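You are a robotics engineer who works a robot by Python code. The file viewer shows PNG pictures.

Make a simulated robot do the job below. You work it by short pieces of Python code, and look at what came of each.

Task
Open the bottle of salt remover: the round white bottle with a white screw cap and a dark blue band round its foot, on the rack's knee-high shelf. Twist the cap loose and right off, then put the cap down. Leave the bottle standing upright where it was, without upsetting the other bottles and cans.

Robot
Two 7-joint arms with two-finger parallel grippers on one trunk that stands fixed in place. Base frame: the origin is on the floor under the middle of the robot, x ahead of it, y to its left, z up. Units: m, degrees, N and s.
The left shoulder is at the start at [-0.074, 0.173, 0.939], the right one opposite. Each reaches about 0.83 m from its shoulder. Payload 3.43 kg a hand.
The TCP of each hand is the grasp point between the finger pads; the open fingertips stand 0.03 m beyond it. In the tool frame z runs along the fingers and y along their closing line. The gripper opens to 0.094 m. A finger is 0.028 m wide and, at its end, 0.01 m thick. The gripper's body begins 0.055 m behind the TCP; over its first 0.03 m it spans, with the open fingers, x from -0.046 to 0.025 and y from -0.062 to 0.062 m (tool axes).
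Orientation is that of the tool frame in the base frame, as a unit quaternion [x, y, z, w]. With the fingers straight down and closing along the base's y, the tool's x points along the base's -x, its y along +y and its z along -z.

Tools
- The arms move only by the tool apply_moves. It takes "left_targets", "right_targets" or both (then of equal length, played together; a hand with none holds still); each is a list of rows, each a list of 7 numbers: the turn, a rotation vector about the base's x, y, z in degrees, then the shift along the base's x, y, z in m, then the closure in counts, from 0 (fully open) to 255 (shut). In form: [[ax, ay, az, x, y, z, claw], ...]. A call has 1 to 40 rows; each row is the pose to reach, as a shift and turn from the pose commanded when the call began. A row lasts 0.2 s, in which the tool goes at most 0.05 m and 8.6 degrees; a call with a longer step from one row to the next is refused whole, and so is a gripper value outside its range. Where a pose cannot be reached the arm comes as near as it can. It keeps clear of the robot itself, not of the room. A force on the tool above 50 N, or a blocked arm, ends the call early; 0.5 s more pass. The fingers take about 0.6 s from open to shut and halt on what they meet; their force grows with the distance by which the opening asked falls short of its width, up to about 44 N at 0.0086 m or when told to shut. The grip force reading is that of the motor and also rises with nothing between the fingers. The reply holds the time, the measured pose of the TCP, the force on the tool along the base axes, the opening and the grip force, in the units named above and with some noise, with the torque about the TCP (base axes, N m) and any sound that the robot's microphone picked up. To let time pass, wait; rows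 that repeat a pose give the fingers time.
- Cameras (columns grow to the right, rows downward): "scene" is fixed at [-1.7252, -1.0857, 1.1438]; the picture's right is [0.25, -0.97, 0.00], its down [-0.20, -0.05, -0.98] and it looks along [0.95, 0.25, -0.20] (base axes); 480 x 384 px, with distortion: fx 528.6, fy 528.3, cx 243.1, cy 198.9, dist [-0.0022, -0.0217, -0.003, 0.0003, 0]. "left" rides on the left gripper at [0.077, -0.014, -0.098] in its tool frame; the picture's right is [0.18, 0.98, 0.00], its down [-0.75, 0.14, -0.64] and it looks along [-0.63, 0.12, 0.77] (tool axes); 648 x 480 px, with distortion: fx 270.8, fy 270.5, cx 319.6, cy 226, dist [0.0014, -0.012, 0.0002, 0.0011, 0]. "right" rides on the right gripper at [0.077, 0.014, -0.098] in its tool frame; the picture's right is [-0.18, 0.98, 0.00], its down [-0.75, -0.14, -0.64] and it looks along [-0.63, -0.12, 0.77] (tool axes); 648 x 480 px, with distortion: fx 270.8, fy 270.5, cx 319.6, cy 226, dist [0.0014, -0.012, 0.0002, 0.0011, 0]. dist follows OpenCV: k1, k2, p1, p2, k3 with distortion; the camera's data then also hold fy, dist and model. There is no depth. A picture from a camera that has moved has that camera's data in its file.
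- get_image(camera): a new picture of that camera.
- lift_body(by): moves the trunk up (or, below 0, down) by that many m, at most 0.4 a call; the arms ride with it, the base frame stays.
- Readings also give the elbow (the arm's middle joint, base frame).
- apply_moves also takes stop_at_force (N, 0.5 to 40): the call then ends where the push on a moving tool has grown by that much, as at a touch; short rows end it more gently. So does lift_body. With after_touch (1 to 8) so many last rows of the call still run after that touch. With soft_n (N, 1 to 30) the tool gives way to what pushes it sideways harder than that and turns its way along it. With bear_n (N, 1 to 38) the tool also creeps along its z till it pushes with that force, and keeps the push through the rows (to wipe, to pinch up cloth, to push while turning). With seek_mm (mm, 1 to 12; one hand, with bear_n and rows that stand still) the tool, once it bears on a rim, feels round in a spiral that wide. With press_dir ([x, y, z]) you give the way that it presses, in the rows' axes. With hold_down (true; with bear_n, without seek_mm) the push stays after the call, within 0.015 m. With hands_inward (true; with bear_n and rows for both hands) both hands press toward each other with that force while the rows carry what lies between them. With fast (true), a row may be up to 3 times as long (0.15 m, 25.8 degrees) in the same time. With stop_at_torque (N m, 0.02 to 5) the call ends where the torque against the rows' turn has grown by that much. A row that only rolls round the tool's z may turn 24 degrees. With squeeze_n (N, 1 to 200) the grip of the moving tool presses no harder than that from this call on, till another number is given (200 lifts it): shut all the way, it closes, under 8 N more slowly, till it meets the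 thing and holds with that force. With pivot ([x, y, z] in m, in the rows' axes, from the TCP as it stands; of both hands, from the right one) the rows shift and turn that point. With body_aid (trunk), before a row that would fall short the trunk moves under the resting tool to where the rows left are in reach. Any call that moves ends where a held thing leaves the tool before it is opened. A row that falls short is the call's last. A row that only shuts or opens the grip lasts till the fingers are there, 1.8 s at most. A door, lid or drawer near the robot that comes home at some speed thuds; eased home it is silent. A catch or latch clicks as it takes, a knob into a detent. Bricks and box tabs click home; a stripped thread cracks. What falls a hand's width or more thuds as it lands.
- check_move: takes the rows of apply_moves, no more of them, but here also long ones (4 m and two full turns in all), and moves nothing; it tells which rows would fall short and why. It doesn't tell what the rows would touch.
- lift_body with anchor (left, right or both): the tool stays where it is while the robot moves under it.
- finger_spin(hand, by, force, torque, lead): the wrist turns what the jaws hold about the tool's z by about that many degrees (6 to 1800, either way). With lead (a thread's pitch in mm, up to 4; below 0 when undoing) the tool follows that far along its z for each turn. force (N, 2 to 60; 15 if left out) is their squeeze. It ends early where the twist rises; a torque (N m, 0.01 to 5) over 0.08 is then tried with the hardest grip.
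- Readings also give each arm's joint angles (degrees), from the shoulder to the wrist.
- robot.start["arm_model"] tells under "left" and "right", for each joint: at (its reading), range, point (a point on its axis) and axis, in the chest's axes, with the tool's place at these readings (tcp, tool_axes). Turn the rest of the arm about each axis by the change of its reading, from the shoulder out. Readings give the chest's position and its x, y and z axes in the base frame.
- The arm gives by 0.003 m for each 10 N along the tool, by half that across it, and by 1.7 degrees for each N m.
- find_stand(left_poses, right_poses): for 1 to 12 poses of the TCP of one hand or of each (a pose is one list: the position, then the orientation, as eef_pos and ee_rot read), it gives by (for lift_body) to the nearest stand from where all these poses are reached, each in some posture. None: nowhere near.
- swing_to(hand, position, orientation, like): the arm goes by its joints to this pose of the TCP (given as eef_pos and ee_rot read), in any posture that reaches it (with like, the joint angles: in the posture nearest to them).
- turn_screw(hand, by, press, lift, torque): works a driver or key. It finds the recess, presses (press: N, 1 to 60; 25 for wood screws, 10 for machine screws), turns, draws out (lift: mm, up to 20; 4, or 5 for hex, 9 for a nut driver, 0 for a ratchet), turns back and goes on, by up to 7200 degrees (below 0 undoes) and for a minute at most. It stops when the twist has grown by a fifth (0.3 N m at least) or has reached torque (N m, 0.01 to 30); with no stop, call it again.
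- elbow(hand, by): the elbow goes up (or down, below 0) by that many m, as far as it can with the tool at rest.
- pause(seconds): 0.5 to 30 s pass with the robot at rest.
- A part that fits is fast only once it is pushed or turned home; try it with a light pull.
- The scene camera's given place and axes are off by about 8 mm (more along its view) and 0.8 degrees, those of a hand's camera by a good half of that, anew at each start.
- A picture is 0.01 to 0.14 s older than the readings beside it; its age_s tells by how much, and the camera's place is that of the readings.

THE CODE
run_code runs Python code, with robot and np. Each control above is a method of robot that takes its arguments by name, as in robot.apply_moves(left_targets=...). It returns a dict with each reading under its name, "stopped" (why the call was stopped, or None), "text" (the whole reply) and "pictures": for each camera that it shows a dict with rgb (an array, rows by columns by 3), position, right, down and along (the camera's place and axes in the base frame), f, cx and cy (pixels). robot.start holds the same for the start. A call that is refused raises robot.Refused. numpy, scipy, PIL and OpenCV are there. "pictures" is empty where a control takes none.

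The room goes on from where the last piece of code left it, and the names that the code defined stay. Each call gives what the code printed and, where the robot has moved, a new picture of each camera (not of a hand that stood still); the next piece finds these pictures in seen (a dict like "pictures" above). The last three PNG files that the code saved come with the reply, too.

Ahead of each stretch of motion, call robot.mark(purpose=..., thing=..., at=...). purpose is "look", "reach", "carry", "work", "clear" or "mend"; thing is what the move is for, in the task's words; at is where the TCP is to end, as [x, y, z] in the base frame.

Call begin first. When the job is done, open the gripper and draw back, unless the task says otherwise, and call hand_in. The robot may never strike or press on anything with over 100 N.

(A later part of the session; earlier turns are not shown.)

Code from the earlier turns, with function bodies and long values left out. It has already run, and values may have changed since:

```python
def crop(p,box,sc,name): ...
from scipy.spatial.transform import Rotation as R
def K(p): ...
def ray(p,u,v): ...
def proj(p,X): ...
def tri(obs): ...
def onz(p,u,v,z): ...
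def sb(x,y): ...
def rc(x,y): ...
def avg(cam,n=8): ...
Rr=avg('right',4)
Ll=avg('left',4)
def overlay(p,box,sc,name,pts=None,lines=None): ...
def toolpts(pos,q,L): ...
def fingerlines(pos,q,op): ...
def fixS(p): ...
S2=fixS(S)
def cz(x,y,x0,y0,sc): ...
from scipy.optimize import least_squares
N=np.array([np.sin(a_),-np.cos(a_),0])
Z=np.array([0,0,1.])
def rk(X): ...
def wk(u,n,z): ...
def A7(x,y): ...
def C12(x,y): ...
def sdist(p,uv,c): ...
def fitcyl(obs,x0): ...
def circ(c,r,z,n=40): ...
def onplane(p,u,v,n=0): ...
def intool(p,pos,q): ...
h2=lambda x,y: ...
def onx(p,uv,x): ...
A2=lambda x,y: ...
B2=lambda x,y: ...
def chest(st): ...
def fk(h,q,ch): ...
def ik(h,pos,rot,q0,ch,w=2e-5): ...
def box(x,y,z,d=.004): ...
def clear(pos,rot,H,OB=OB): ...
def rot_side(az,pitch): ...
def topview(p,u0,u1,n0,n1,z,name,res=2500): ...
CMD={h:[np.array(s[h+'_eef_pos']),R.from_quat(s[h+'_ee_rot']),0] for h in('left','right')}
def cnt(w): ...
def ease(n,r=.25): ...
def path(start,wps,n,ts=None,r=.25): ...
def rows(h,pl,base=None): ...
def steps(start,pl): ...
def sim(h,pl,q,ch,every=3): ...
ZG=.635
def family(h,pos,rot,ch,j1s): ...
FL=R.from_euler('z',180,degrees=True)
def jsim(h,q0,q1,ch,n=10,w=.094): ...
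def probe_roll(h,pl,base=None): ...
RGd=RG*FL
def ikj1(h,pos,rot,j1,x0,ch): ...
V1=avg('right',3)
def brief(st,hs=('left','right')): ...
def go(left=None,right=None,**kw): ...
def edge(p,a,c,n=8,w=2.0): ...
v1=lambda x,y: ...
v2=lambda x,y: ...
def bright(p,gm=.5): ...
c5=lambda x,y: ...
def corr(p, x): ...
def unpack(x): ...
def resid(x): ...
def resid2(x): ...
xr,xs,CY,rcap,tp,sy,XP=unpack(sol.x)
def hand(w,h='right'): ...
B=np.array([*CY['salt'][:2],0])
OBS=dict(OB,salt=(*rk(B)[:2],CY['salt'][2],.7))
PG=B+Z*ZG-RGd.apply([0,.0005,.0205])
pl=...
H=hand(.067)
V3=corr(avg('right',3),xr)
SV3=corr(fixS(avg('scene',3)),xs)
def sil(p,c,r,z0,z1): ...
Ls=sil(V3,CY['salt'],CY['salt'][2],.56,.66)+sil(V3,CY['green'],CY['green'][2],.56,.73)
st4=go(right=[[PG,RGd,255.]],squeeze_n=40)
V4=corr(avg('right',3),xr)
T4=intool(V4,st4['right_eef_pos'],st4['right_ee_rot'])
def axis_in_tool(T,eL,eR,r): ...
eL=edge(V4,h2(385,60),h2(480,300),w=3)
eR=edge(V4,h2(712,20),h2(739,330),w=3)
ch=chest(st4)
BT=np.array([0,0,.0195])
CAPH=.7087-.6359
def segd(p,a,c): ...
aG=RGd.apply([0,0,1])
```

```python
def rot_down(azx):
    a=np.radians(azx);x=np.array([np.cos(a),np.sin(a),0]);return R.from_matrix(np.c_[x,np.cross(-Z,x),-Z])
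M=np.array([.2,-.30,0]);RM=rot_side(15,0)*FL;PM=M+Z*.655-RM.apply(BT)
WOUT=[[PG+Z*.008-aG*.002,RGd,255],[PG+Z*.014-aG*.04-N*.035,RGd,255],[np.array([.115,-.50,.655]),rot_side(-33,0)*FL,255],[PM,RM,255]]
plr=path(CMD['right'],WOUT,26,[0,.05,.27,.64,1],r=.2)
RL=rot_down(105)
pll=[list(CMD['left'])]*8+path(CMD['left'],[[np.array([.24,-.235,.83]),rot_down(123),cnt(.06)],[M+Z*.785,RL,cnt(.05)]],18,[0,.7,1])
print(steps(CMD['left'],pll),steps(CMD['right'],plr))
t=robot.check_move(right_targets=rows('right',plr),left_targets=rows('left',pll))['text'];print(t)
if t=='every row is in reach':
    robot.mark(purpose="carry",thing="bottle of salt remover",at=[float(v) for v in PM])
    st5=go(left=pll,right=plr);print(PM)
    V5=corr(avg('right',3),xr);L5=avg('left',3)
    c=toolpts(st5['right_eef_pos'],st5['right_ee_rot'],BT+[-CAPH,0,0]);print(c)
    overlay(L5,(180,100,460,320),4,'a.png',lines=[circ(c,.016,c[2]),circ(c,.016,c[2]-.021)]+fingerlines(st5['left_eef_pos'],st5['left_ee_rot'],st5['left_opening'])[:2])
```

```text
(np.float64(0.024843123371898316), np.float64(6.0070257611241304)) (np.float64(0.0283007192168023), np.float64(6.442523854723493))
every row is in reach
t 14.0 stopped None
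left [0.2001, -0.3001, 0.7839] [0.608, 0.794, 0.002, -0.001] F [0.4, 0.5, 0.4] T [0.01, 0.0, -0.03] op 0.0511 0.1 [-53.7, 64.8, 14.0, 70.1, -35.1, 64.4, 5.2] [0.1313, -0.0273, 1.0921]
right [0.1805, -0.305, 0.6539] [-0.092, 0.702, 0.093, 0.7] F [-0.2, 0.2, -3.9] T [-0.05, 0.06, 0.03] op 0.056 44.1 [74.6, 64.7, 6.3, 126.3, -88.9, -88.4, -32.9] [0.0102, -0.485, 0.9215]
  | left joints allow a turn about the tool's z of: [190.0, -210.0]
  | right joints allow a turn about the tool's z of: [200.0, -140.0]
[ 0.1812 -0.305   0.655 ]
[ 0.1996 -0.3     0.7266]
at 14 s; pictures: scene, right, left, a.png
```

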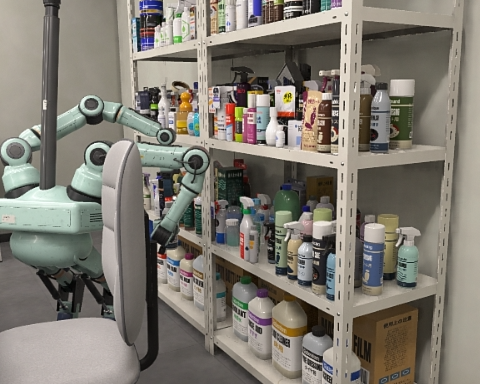

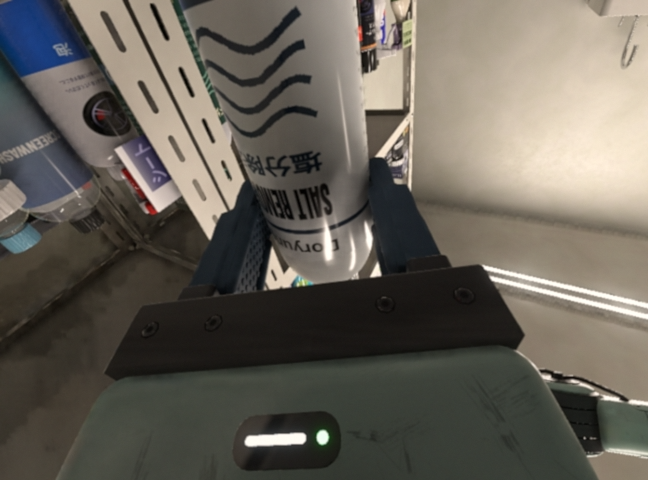

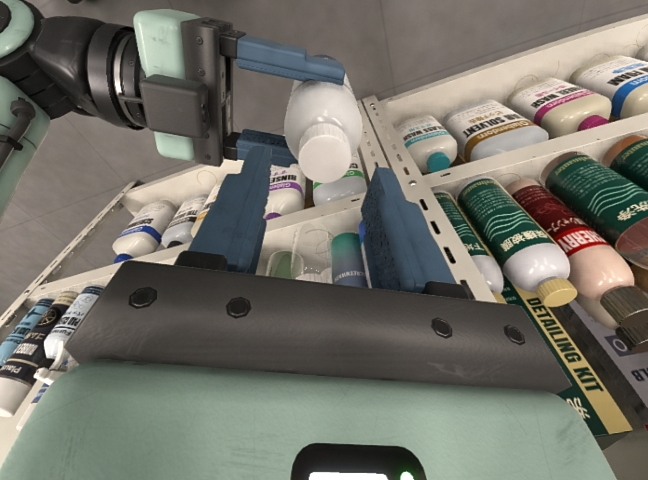

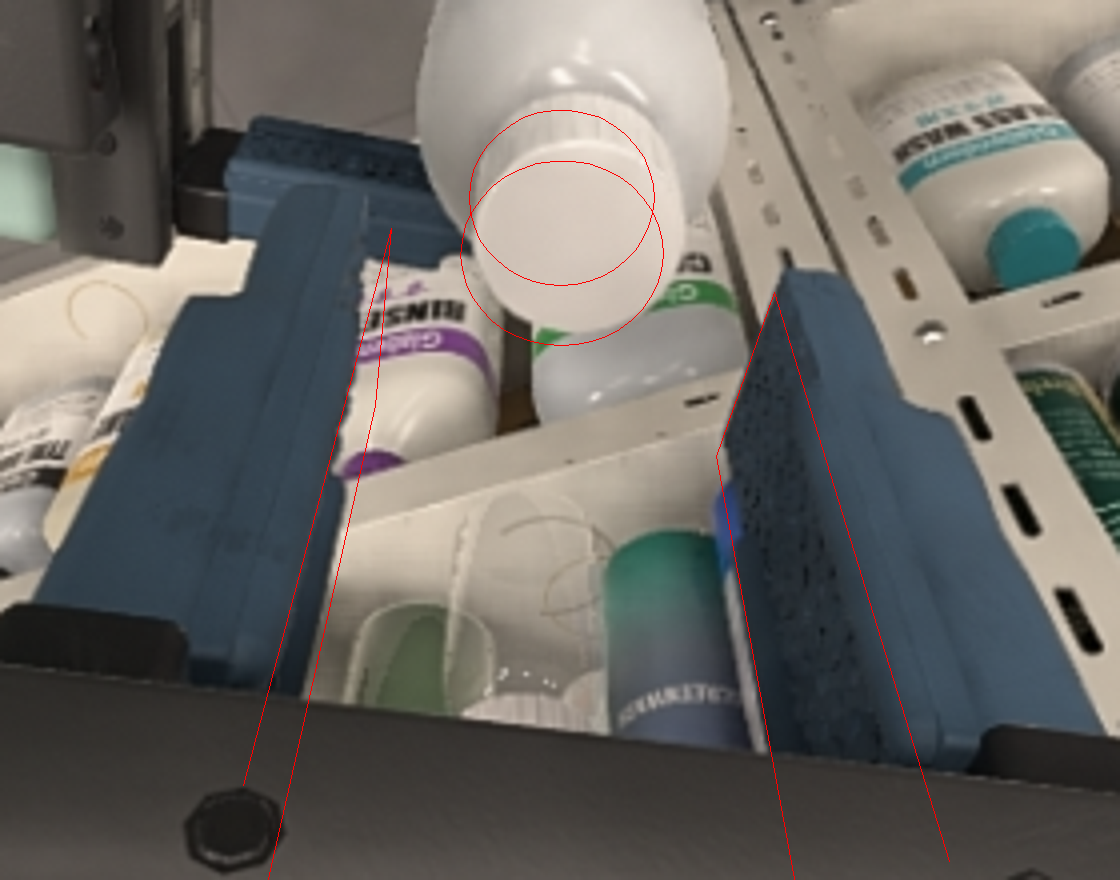

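```python
l4=lambda x,y:cz(x,y,180,100,4)
LT5=intool(L5,st5['left_eef_pos'],st5['left_ee_rot'])
TL=[((1,-1,.0939),h2(453,281)),((1,1,.0939),h2(832,349)),((-1,1,.0939),h2(793,430)),((1,-1,.0511),l4(366,192)),((1,1,.0511),l4(787,268)),((-1,1,.0511),l4(722,440))]
SYML=[((245,521),(1040,613)),((128,690),(1142,770)),((285,595),(1028,668)),((477,615),(884,655))]
RIV=XP[-1]
def resl(x):
    T=corr(LT5,x[:6]);r=[*(x[:3]/.005),*(x[3:6]/.009)]
    for (sx,sg,w),uv in TL: r+=list(proj(T,[sx*(.014+tp[0]),sg*(w/2+tp[1]),.03+tp[2]])[0]-uv)
    for (y,z),(a,c) in zip(sy,SYML): r+=list(((proj(T,[[.025,-y,z],[.025,y,z]])-[h2(*a),h2(*c)])/2).ravel())
    r+=list((proj(corr(L5,x[:6]),RIV)[0]-l4(930,333))/1.5)+list((proj(corr(Ll,x[:6]),RIV)[0]-rc(230,66))/1.5)
    return np.array(r)
sl=least_squares(resl,np.zeros(6),x_scale=.001);xl=sl.x;print(xl,sl.fun.round(1))
TLc=corr(LT5,xl)
rim=[l4(*p) for p in[(477,232),(500,298),(580,334),(650,305),(683,235),(655,170),(580,143),(510,168)]]
def fitcirc(T,rim,x0,rad=None):
    def f(x): return [np.hypot(*(onz(T,*uv,x[2])[:2]-x[:2]))-rad for uv in rim]
    r=least_squares(f,x0);return r.x,r.fun
for rad in(.0158,.016,.0163): print(rad,fitcirc(TLc,rim,[0,0,.057],rad))
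print('expected',R.from_quat(st5['left_ee_rot']).inv().apply(c-st5['left_eef_pos']))
L5c=corr(L5,xl)
overlay(L5c,(120,0,420,230),4.2,'a.png',lines=[circ(c,.016,c[2]),circ(c,.016,c[2]-.021)]+fingerlines(st5['left_eef_pos'],st5['left_ee_rot'],st5['left_opening']+.002)[:2]+fingerlines(st5['right_eef_pos'],st5['right_ee_rot'],.058))
```

```text
[ 0.0022  0.0008  0.0072 -0.0111 -0.0144  0.0047] [  0.4   0.2   1.4  -1.2  -1.6   0.5   1.    1.3   1.1  -2.1   1.9  -1.9   0.8   1.2   0.5  -0.9   2.3  -1.9   0.8   0.8   1.    0.1  -0.    0.4
  -0.    0.4  -0.6   0.3  -0.9   0.5  -1.9   0.   -2.2   0.1 -15.6   2.8   3.6  -0.2]
0.0158 (array([-0.0019,  0.0026,  0.0575]), array([-0.0001, -0.0001,  0.0003, -0.0002, -0.0001,  0.0002, -0.    ,  0.    ]))
0.016 (array([-0.0028,  0.0028,  0.0594]), array([-0.0001, -0.0001,  0.0003, -0.0002, -0.0001,  0.0002, -0.    ,  0.    ]))
0.0163 (array([-0.0043,  0.003 ,  0.0623]), array([-0.0001, -0.0001,  0.0003, -0.0002, -0.0001,  0.0002, -0.    ,  0.    ]))
expected [-0.     -0.0006  0.0573]
at 14 s; pictures: a.png
```

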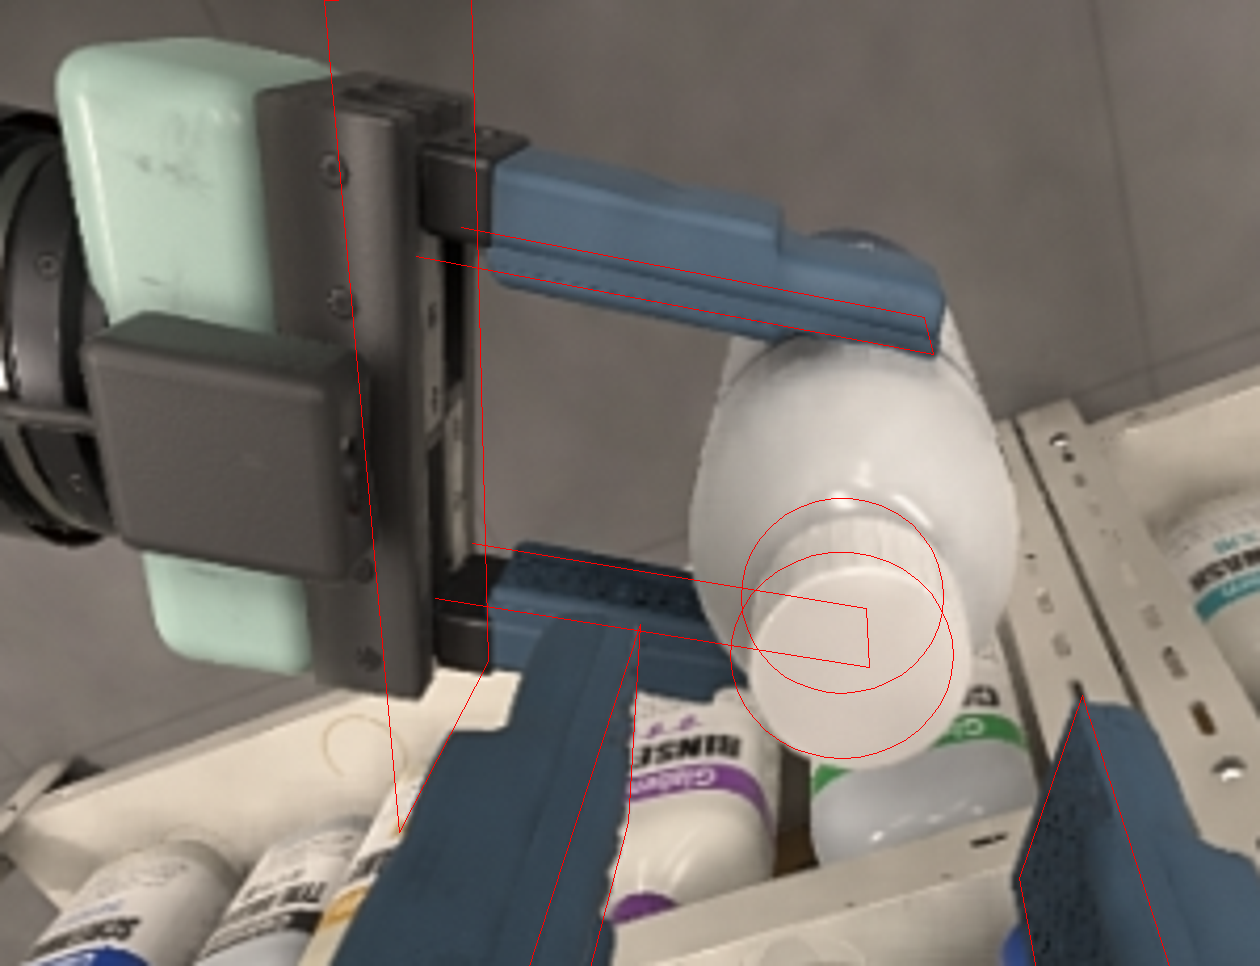

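```python
RIV2=tri([(corr(S2,xs),*cz(101,106,190,230,7)),(corr(Rr,xr),*cz(754,775,300,110,7))])[0];print(RIV,RIV2)
def resl2(x):
    r=resl(x);r[-4:-2]=(proj(corr(L5,x[:6]),RIV2)[0]-l4(930,333))/2;r[-2:]*=.75;return r
sl=least_squares(resl2,np.zeros(6),x_scale=.001);xl=sl.x;print(xl,sl.fun.round(1))
TLc=corr(LT5,xl);L5c=corr(L5,xl)
for rad in(.0158,.016,.0163): print(rad,fitcirc(TLc,rim,[0,0,.057],rad)[0])
overlay(L5c,(120,0,420,230),4.2,'a.png',lines=[circ(c,.016,c[2]),circ(c,.016,c[2]-.021)]+fingerlines(st5['left_eef_pos'],st5['left_ee_rot'],st5['left_opening']+.002)[:2]+fingerlines(st5['right_eef_pos'],st5['right_ee_rot'],.058))
V1c=corr(V1,xr)
def oncyl(p,uv,c,r):
    o,d=ray(p,*uv);w=o[:2]-c[:2];a=d[:2]@d[:2];bq=w@d[:2];t=(-bq-np.sqrt(max(0,bq*bq-a*(w@w-r*r))))/a;return o+t*d
print('cap top/bottom/neck/foot',[oncyl(V1c,v1(*q),B,r)[2].round(4) for q,r in[((553,1080),.016),((545,977),.016),((545,963),.014),((430,130),.028)]])
```

```text
[ 0.3702 -0.4026  0.4993] [ 0.4018 -0.3709  0.4997]
[ 0.0003  0.0014  0.0074 -0.0034  0.0045 -0.0024] [ 0.1  0.3  1.5 -0.4  0.5 -0.3 -0.1  0.8 -0.6 -0.3 -0.1 -0.4  0.1  1.3 -0.7  0.5  0.6 -0.7  0.9 -0.1  1.2  0.1 -0.4 -0.   0.6 -0.1 -0.  -0.4 -0.2
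  0.3 -0.4 -0.5 -0.7 -0.1  0.1 -0.6  0.4 -1.3]
0.0158 [-0.0013  0.0034  0.0581]
0.016 [-0.0022  0.0037  0.06  ]
0.0163 [-0.0036  0.004   0.0629]
cap top/bottom/neck/foot [np.float64(0.7108), np.float64(0.6903), np.float64(0.6875), np.float64(0.5221)]
at 14 s; pictures: a.png
```

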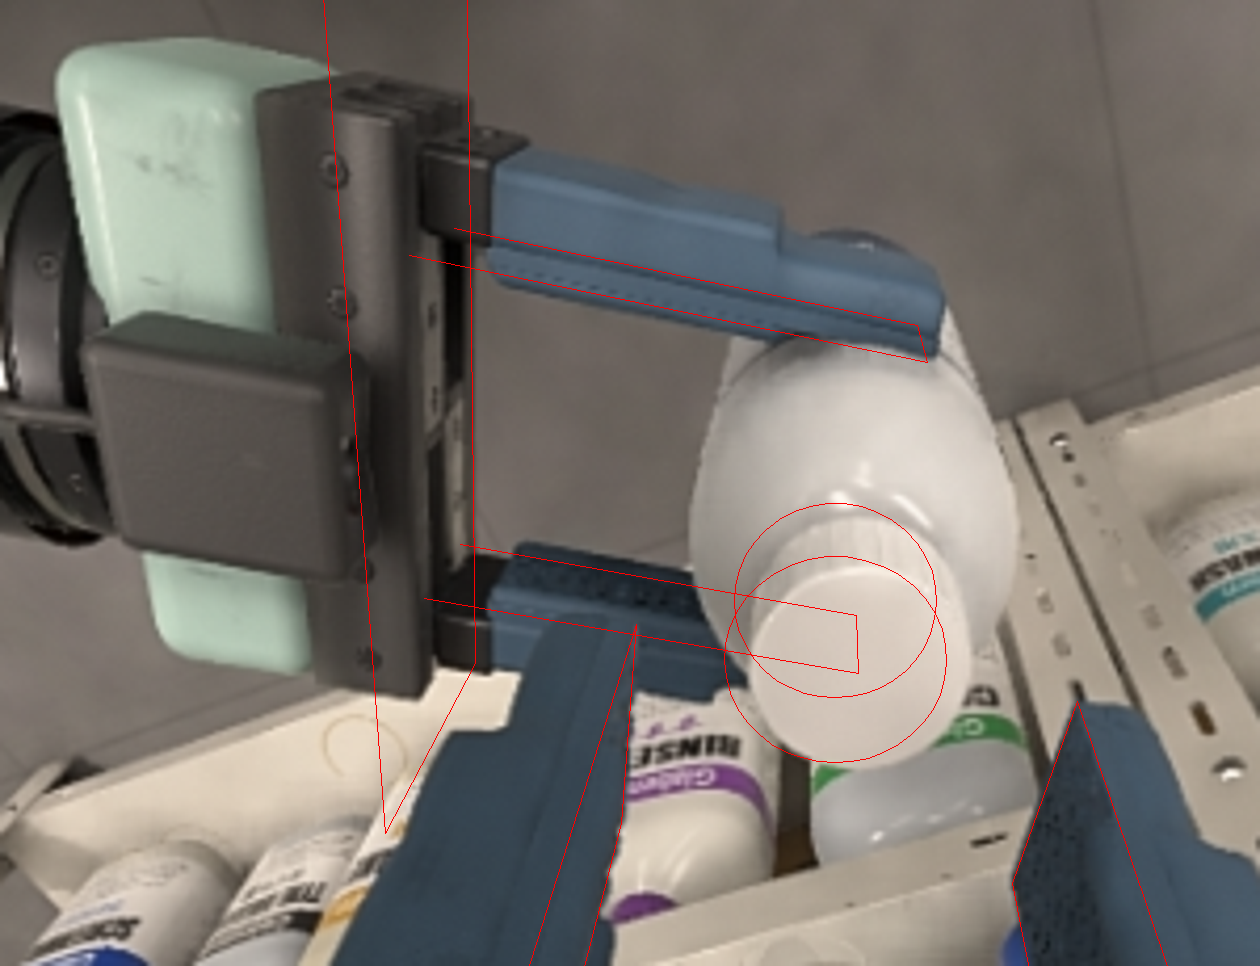

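```python
PC=CMD['left'][0]+RL.apply([-.0006,.0032,.0435])
robot.mark(purpose="reach",thing="white screw cap",at=[float(v) for v in PC])
st6=go(left=path(CMD['left'],[[PC,RL,cnt(.042)]],5))
L6=corr(avg('left',3),xl);T6=intool(L6,st6['left_eef_pos'],st6['left_ee_rot'])
print(T6['position'],TLc['position'])
T6=dict(TLc,rgb=L6['rgb'])
overlay(T6,(240,140,400,290),7,'a.png',lines=[circ([0,0],.0158,.013),circ([0,0],.0158,.0335)])
```

```text
t 15.7 stopped None
left [0.2036, -0.2982, 0.7407] [0.608, 0.794, 0.002, 0.0] F [0.0, 0.1, -0.2] T [-0.01, 0.01, -0.01] op 0.043 0.0 [-52.6, 68.9, 12.5, 70.1, -36.4, 59.9, 5.5] [0.1369, -0.0371, 1.0702]
right [0.1804, -0.3053, 0.6541] [-0.092, 0.703, 0.093, 0.7] F [0.3, -0.4, -3.5] T [-0.02, 0.07, 0.03] op 0.056 44.5 [74.6, 64.7, 6.3, 126.4, -88.9, -88.4, -32.9] [0.0086, -0.4877, 0.9264]
  | left joints allow a turn about the tool's z of: [190.0, -210.0]
[ 0.0707 -0.0126 -0.0937] [ 0.0733 -0.0143 -0.0945]
at 16 s; pictures: scene, right, left, a.png
```

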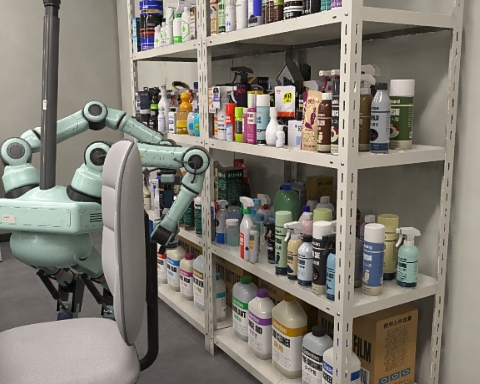

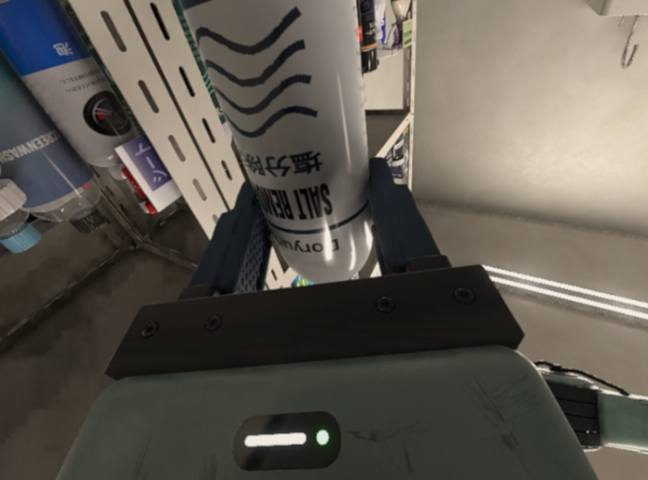

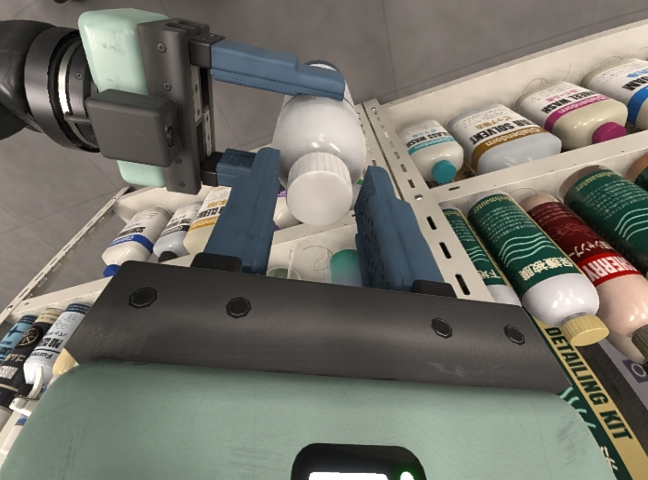

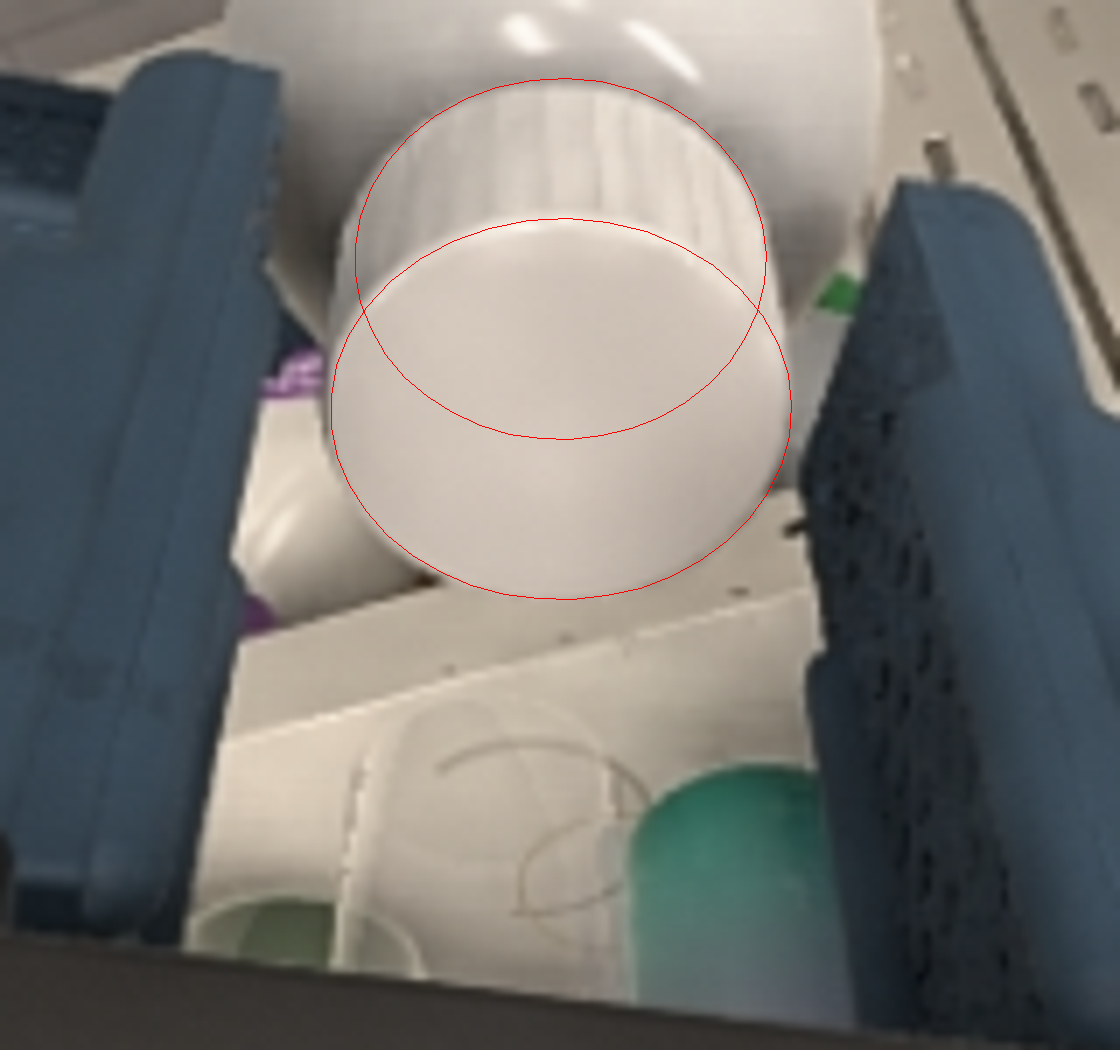

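```python
robot.mark(purpose="work",thing="white screw cap",at=[float(v) for v in PC])
rz=lambda a:R.from_euler('z',a,degrees=True)
st7=go(left=[[PC,RL,255.]])
if np.linalg.norm(st7['left_contact_force'])<8:
    st8=go(left=[[PC+Z*.003*a/360,rz(a)*RL,255.] for a in(4,10,18,28,40)],stop_at_torque=2.0)
```

```text
t 16.4 stopped None
left [0.2034, -0.2982, 0.7409] [0.608, 0.794, 0.002, -0.001] F [-1.2, -0.8, 0.5] T [0.0, 0.03, -0.02] op 0.0301 43.5 [-52.7, 68.9, 12.5, 70.1, -36.4, 59.9, 5.5] [0.1369, -0.0371, 1.0702]
right [0.1806, -0.3038, 0.6558] [-0.091, 0.703, 0.092, 0.699] F [-0.9, 0.0, -2.1] T [0.01, 0.07, 0.0] op 0.056 44.5 [74.6, 64.6, 6.4, 126.4, -88.9, -88.4, -32.9] [0.0109, -0.4847, 0.9256]
  | left joints allow a turn about the tool's z of: [190.0, -210.0]
t 17.9 stopped None
left [0.2038, -0.2983, 0.7411] [0.3, 0.954, 0.002, -0.002] F [0.0, 2.6, 1.0] T [0.11, 0.02, -0.05] op 0.0302 43.8 [-57.1, 68.4, 4.3, 69.8, -27.5, 57.7, 40.6] [0.122, -0.0456, 1.0807]
right [0.1803, -0.3042, 0.6554] [-0.088, 0.703, 0.089, 0.7] F [-0.1, -2.6, -4.9] T [0.11, 0.06, 0.0] op 0.056 43.7 [74.7, 64.8, 6.4, 126.5, -88.7, -88.5, -33.1] [0.0097, -0.4869, 0.9243]
  | left joints allow a turn about the tool's z of: [230.0, -170.0]
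at 18 s; pictures: scene, right, left
```

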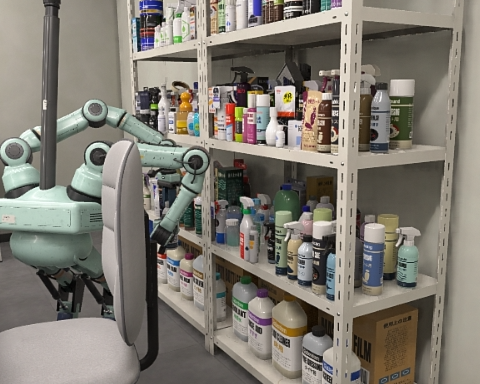

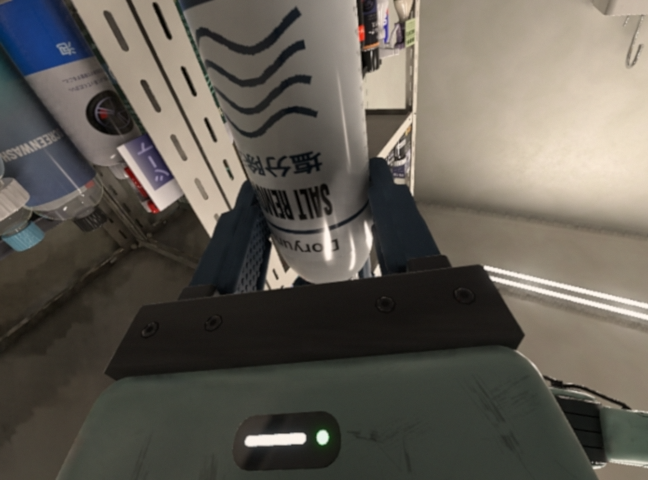

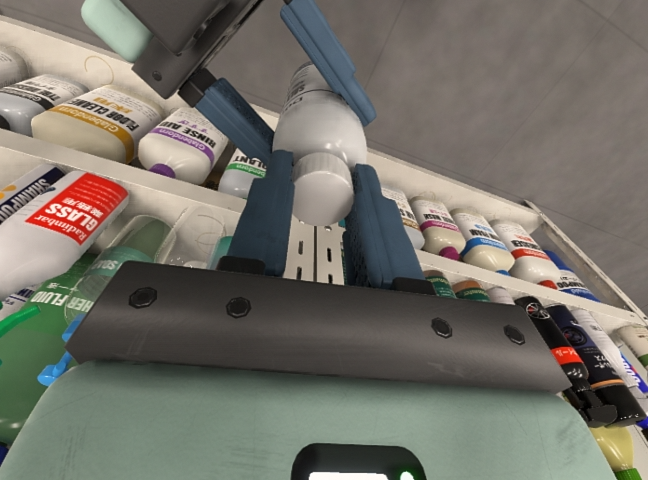

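```python
L8=corr(avg('left',3),xl)
st9=robot.finger_spin(hand='left',by=-900,force=20,lead=-3)
brief(st9)
L9=corr(avg('left',3),xl);T9=dict(TLc,rgb=L9['rgb'])
overlay(T9,(240,80,400,260),6,'a.png',lines=[circ([0,0],.0158,.013),circ([0,0],.0158,.0335)])
```

```text
t 33.7 stopped it has come off its thread and is still held
left [0.2022, -0.2985, 0.7483] [0.843, -0.538, -0.002, 0.0] F [-0.1, 0.2, -0.7] T [-0.03, -0.01, -0.04] op 0.0308 16.9 [-78.1, 72.6, -33.8, 70.5, 17.0, 55.9, 164.5] [0.041, -0.0898, 1.0933]
right [0.1818, -0.3034, 0.6569] [-0.088, 0.702, 0.089, 0.701] F [0.0, -0.4, -2.8] T [0.01, 0.06, -0.03] op 0.056 43.9 [74.8, 65.1, 6.5, 126.4, -88.7, -88.7, -33.3] [0.0097, -0.4903, 0.9251]
  | fingers rolled: -330.0
  | strokes: 3
  | stopped: it has come off its thread and is still held
at 34 s; pictures: scene, right, left, a.png
```

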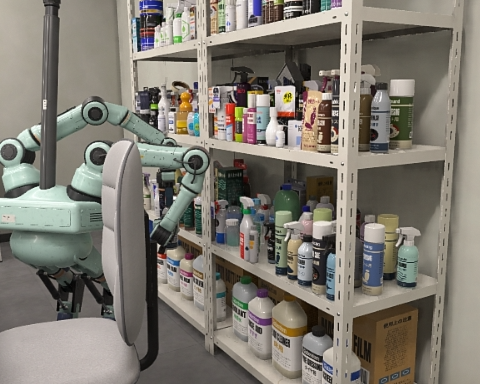

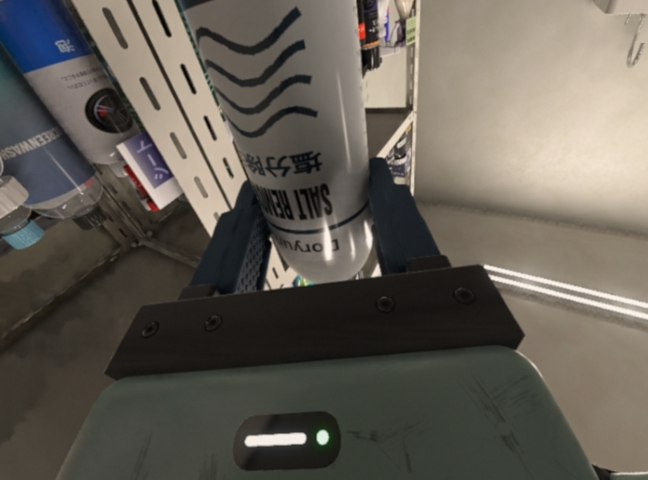

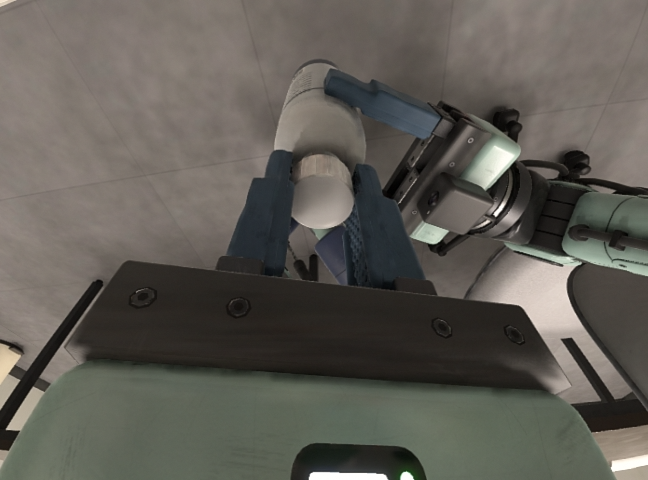

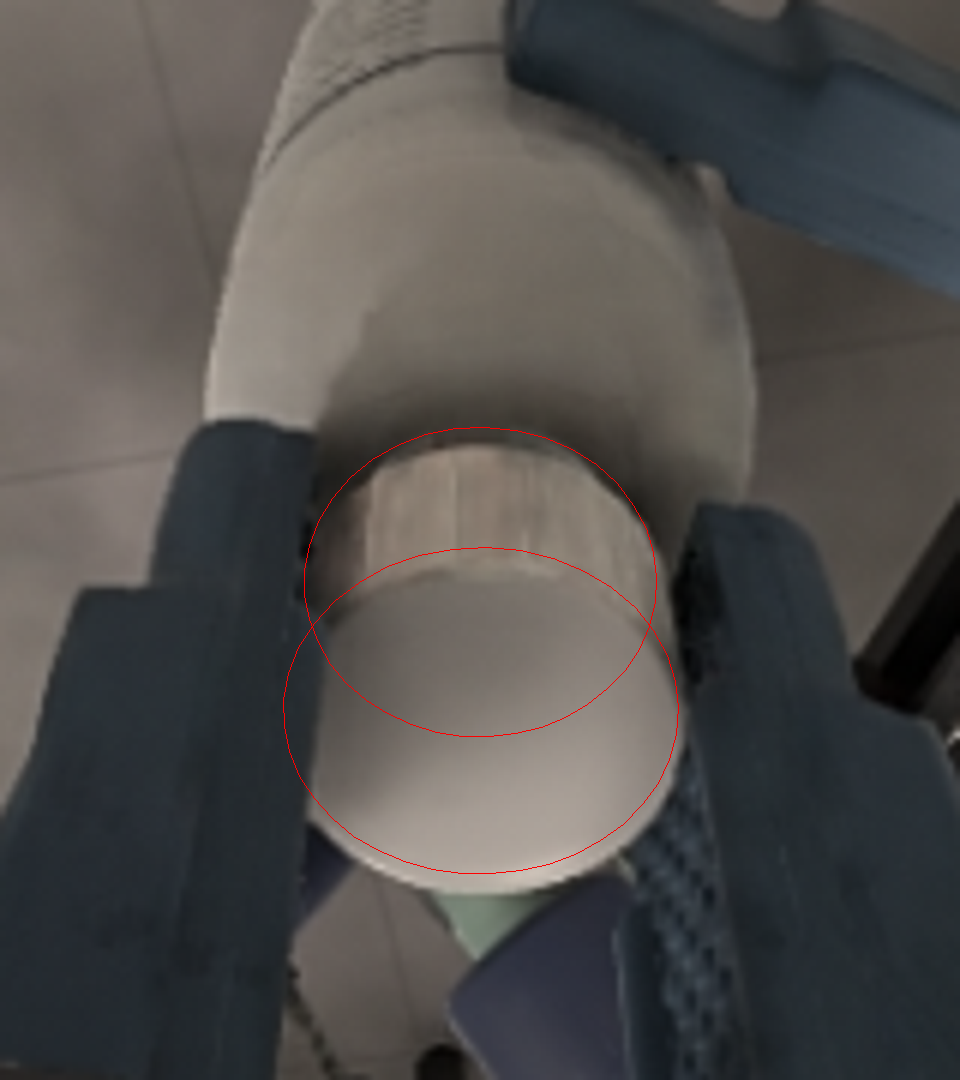

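```python
CMD['left']=[np.array(st9['left_eef_pos']),R.from_quat(st9['left_ee_rot']),255.]
p,r,_=CMD['left']
robot.mark(purpose="clear",thing="white screw cap",at=[float(v) for v in p+[.03,.07,.07]])
st10=go(left=[[p-Z*.0015,r,255.],[p-Z*.003,r,255.]],stop_at_force=2.5,squeeze_n=15)
p,r,_=CMD['left']
g50=cnt(.05)
pl=[[p,r,g50]]+path([p,r,g50],[[p+Z*.03,r,g50],[p+[.03,.07,.075],r,g50]],8,[0,.4,1])
print(robot.check_move(left_targets=rows('left',pl))['text'])
st11=go(left=pl)
L11=corr(avg('left',3),xl)
u_,v_=proj(L11,M+Z*.72)[0].astype(int);crop(L11,(u_-70,max(0,v_-80),u_+70,max(0,v_-80)+140),7,'a.png')
```

```text
t 34.8 stopped None
left [0.2011, -0.2993, 0.7454] [0.843, -0.538, -0.002, 0.0] F [0.2, 0.0, 0.3] T [0.02, 0.0, -0.03] op 0.0308 16.5 [-78.1, 72.9, -33.7, 70.5, 17.0, 55.7, 164.5] [0.0374, -0.0906, 1.0918]
right [0.1817, -0.3034, 0.6568] [-0.087, 0.702, 0.089, 0.702] F [-1.1, -0.6, -3.2] T [-0.01, 0.07, -0.03] op 0.056 44.2 [74.8, 65.1, 6.5, 126.4, -88.7, -88.7, -33.3] [0.0063, -0.4862, 0.9228]
  | left joints allow a turn about the tool's z of: [360.0, -20.0]
every row is in reach
t 37.3 stopped None
left [0.2293, -0.2278, 0.8219] [0.843, -0.538, -0.002, 0.0] F [0.7, -0.4, 0.3] T [0.01, 0.0, 0.02] op 0.0497 0.0 [-79.2, 57.9, -37.7, 83.1, 13.5, 57.3, 158.4] [0.041, -0.0392, 1.1608]
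right [0.1818, -0.3033, 0.6569] [-0.087, 0.702, 0.089, 0.701] F [-0.7, 0.2, -3.5] T [0.01, 0.07, 0.02] op 0.056 43.9 [74.8, 65.1, 6.5, 126.4, -88.7, -88.7, -33.3] [0.0063, -0.4862, 0.9228]
  | left joints allow a turn about the tool's z of: [360.0, -30.0]
at 37 s; pictures: scene, left, a.png
```

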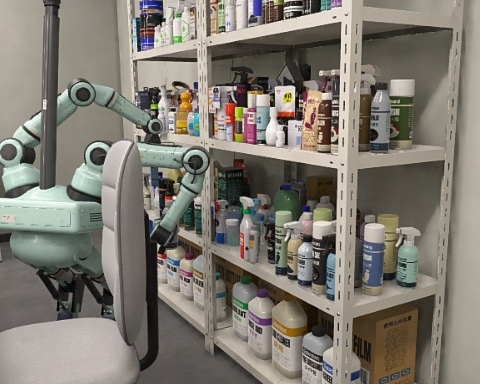

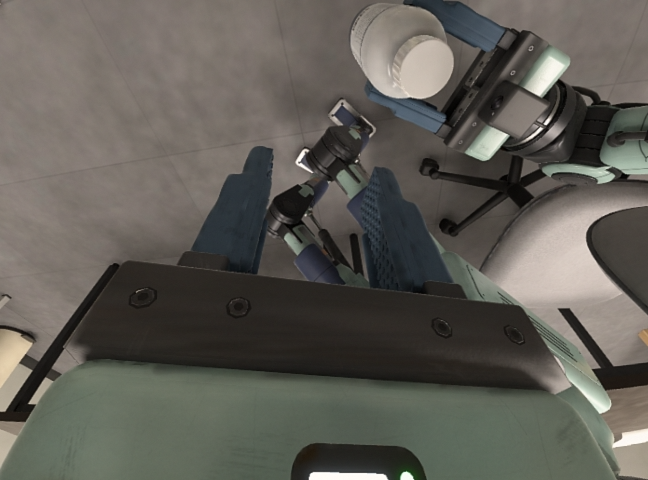

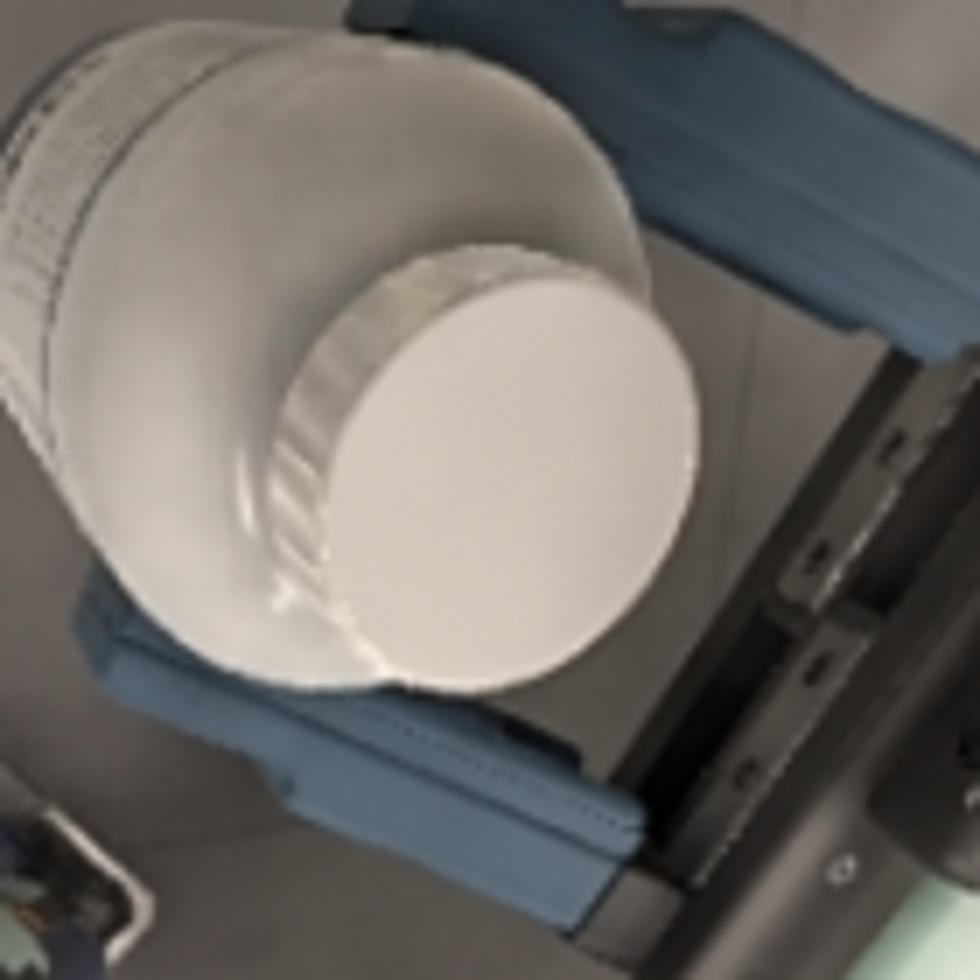

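```python
V11=corr(avg('right',3),xr)
eL2=edge(V11,*eL,w=3);eR2=edge(V11,*eR,w=3);print(np.array(eL2)-eL,np.array(eR2)-eR,axis_in_tool(T4,eL2,eR2,.029))
plr=path(CMD['right'],[WOUT[2],[PG+Z*.012-aG*.04-N*.035,RGd,255],[PG+Z*.009-aG*.018-N*.014,RGd,255]],25,[0,.42,.86,1],r=.22)
t=robot.check_move(right_targets=rows('right',plr))['text'];print(t,steps(CMD['right'],plr))
sim('right',plr,st11['right_joint angles'],chest(st11),4)
BP=np.vstack([np.c_[np.full(24,x),.029*np.cos(np.linspace(0,6.28,24)),.0195+.029*np.sin(np.linspace(0,6.28,24))] for x in(.1,0,-.04)])
print([min(clear(p,r,BP).values()) for p,r,_ in plr])
if t=='every row is in reach':
    robot.mark(purpose="carry",thing="bottle of salt remover",at=[float(v) for v in PG])
    st12=go(right=plr,squeeze_n=40);print(CMD['right'][0],RGd.as_quat())
```

```text
[[-2.7939  1.1161]
 [-2.3775  0.9498]] [[ 0.2645 -0.0221]
 [-1.0886  0.091 ]] (array([ 0.    , -0.0001,  0.0184]), array([-1.    ,  0.005 , -0.0028]))
every row is in reach (np.float64(0.026178095015213253), np.float64(5.847176079734227))
3 [ 79.  65.   7. 126. -86. -92. -32.] err 0.0000 elb [-0.01 -0.49  0.93] wr [-0.04 -0.37  0.66] maxn -0.165 clr 178.9
7 [ 88.  65.  10. 124. -73. -98. -29.] err 0.0000 elb [-0.06 -0.5   0.93] wr [-0.06 -0.38  0.66] maxn -0.117 clr 120.9
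11 [  94.   66.   18.  123.  -55. -101.  -26.] err 0.0000 elb [-0.09 -0.5   0.93] wr [-0.05 -0.39  0.65] maxn -0.079 clr 80.7
15 [  99.   68.   28.  118.  -34. -102.  -26.] err 0.0000 elb [-0.11 -0.5   0.93] wr [-0.02 -0.42  0.65] maxn -0.050 clr 47.3
19 [  98.   71.   39.  108.  -14. -101.  -29.] err 0.0000 elb [-0.1  -0.5   0.91] wr [ 0.03 -0.46  0.65] maxn -0.016 clr 54.4
23 [ 96.  71.  40. 101. -12. -95. -30.] err 0.0000 elb [-0.09 -0.5   0.91] wr [ 0.05 -0.49  0.64] maxn 0.015 clr 23.5
24 [ 96.  71.  40. 101. -12. -95. -30.] err 0.0000 elb [-0.09 -0.5   0.91] wr [ 0.05 -0.49  0.64] maxn 0.017 clr 22.2
[193.4, 187.0, 176.8, 162.9, 146.6, 129.1, 115.1, 105.1, 99.5, 96.6, 79.2, 64.6, 54.1, 45.6, 36.4, 32.6, 33.5, 37.3, 42.6, 46.8, 38.1, 31.3, 27.4, 25.0, 24.2]
t 42.7 stopped None
left [0.2291, -0.2282, 0.8219] [0.843, -0.538, -0.002, 0.0] F [0.0, 0.6, -1.0] T [0.03, 0.0, 0.02] op 0.0497 0.0 [-79.2, 57.9, -37.8, 82.9, 13.4, 57.4, 158.5] [0.041, -0.0392, 1.1608]
right [0.0765, -0.6899, 0.6444] [0.47, 0.529, -0.47, 0.529] F [0.1, -0.5, -3.3] T [0.05, 0.09, 0.01] op 0.056 44.1 [97.7, 73.0, 42.9, 101.0, -13.4, -94.7, -32.1] [-0.1001, -0.4977, 0.9011]
  | right joints allow a turn about the tool's z of: [250.0, -210.0]
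[ 0.0763 -0.6908  0.644 ] [-0.4667 -0.5312  0.4667 -0.5312]
at 43 s; pictures: scene, right
```

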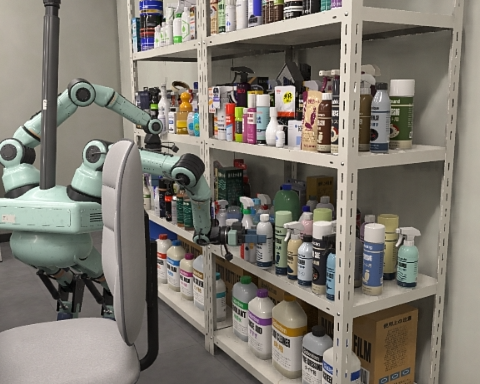

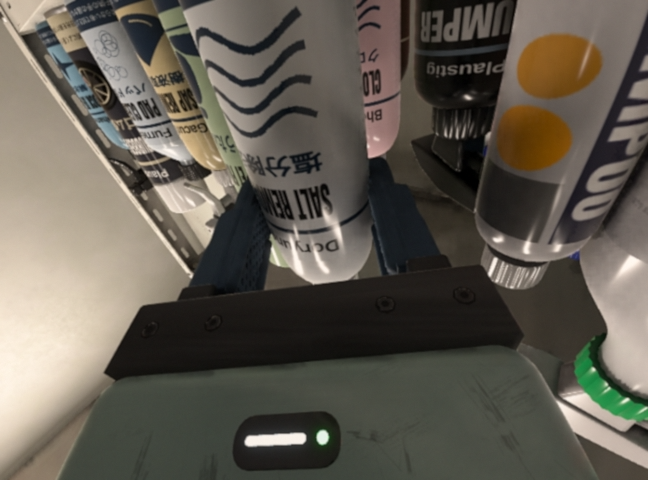

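```python
PP=PG+[-.001,-.0003,0]
st13=go(right=path(CMD['right'],[[PP+Z*.004,RGd,255.]],5))
if np.hypot(*st13['right_contact_force'][:2])<2:
    st14=go(right=[[PP+Z*z,RGd,255.] for z in(.0025,.001,0,-.001,-.002,-.003)],stop_at_force=3.0)
```

```text
t 44.3 stopped None
left [0.2291, -0.2282, 0.822] [0.843, -0.538, -0.002, 0.0] F [0.0, 0.0, -0.7] T [0.02, -0.03, 0.01] op 0.0497 0.1 [-79.2, 57.9, -37.8, 82.9, 13.4, 57.4, 158.5] [0.041, -0.0392, 1.1608]
right [0.0856, -0.7167, 0.639] [0.47, 0.528, -0.469, 0.529] F [-0.1, -0.7, -3.2] T [0.07, 0.0, 0.01] op 0.056 44.2 [95.8, 73.6, 43.0, 94.1, -12.4, -89.5, -31.4] [-0.0883, -0.4934, 0.8953]
  | right joints allow a turn about the tool's z of: [250.0, -210.0]
t 46.0 stopped stopped in row 6 (right hand): the force on the tool changed by as much as was asked; the commanded pose now lies on the row's line, as far along as the tool got
left [0.2291, -0.2281, 0.8219] [0.843, -0.538, -0.002, 0.0] F [-0.1, -0.3, 0.3] T [-0.01, -0.01, -0.02] op 0.0497 0.1 [-79.3, 57.9, -37.8, 82.9, 13.4, 57.4, 158.5] [0.041, -0.0392, 1.1608]
right [0.088, -0.7172, 0.6357] [0.47, 0.528, -0.469, 0.529] F [0.4, -0.1, -2.3] T [0.0, 0.03, -0.03] op 0.056 44.5 [95.4, 74.1, 42.7, 93.3, -12.5, -89.4, -31.3] [-0.0865, -0.4938, 0.8926]
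  | right joints allow a turn about the tool's z of: [240.0, -210.0]
  | stopped in row 6 (right hand): the force on the tool changed by as much as was asked; the commanded pose now lies on the row's line, as far along as the tool got
at 46 s; pictures: scene, right
```

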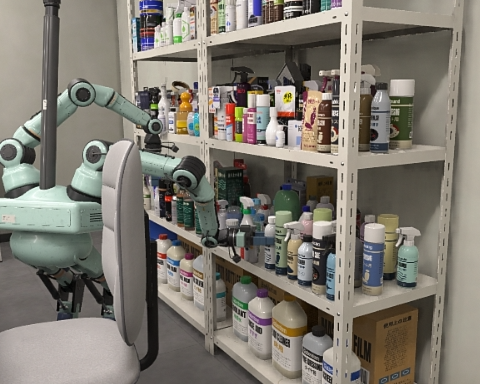

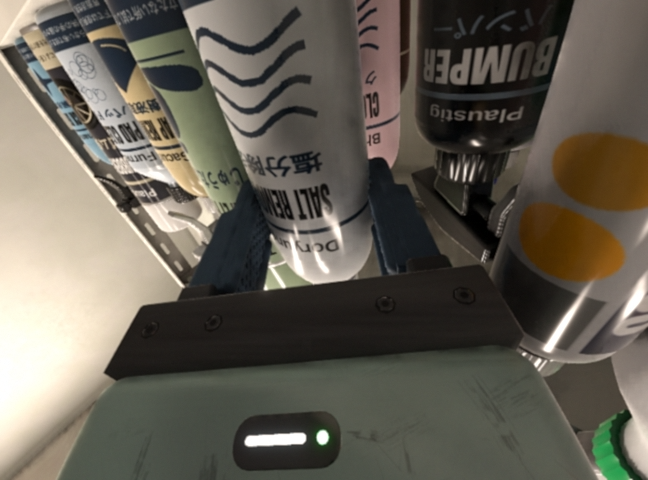

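```python
ZS=.521
Rc=corr(Rr,xr)
topview(L8,-.45,-.05,-.05,.13,ZS,'a.png',3000)
topview(Rc,-.45,-.05,-.05,.13,ZS,'b.png',3000)
crop(L8,(0,110,270,290),5,'c.png')
print([rk(onz(V1c,*v1(*q),ZS)) for q in[(490,8),(260,190),(20,385)]])
```

```text
[array([-0.4194, -0.0048,  0.521 ]), array([-0.478 , -0.0048,  0.521 ]), array([-0.57  , -0.0039,  0.521 ])]
at 46 s; pictures: a.png, b.png, c.png
```

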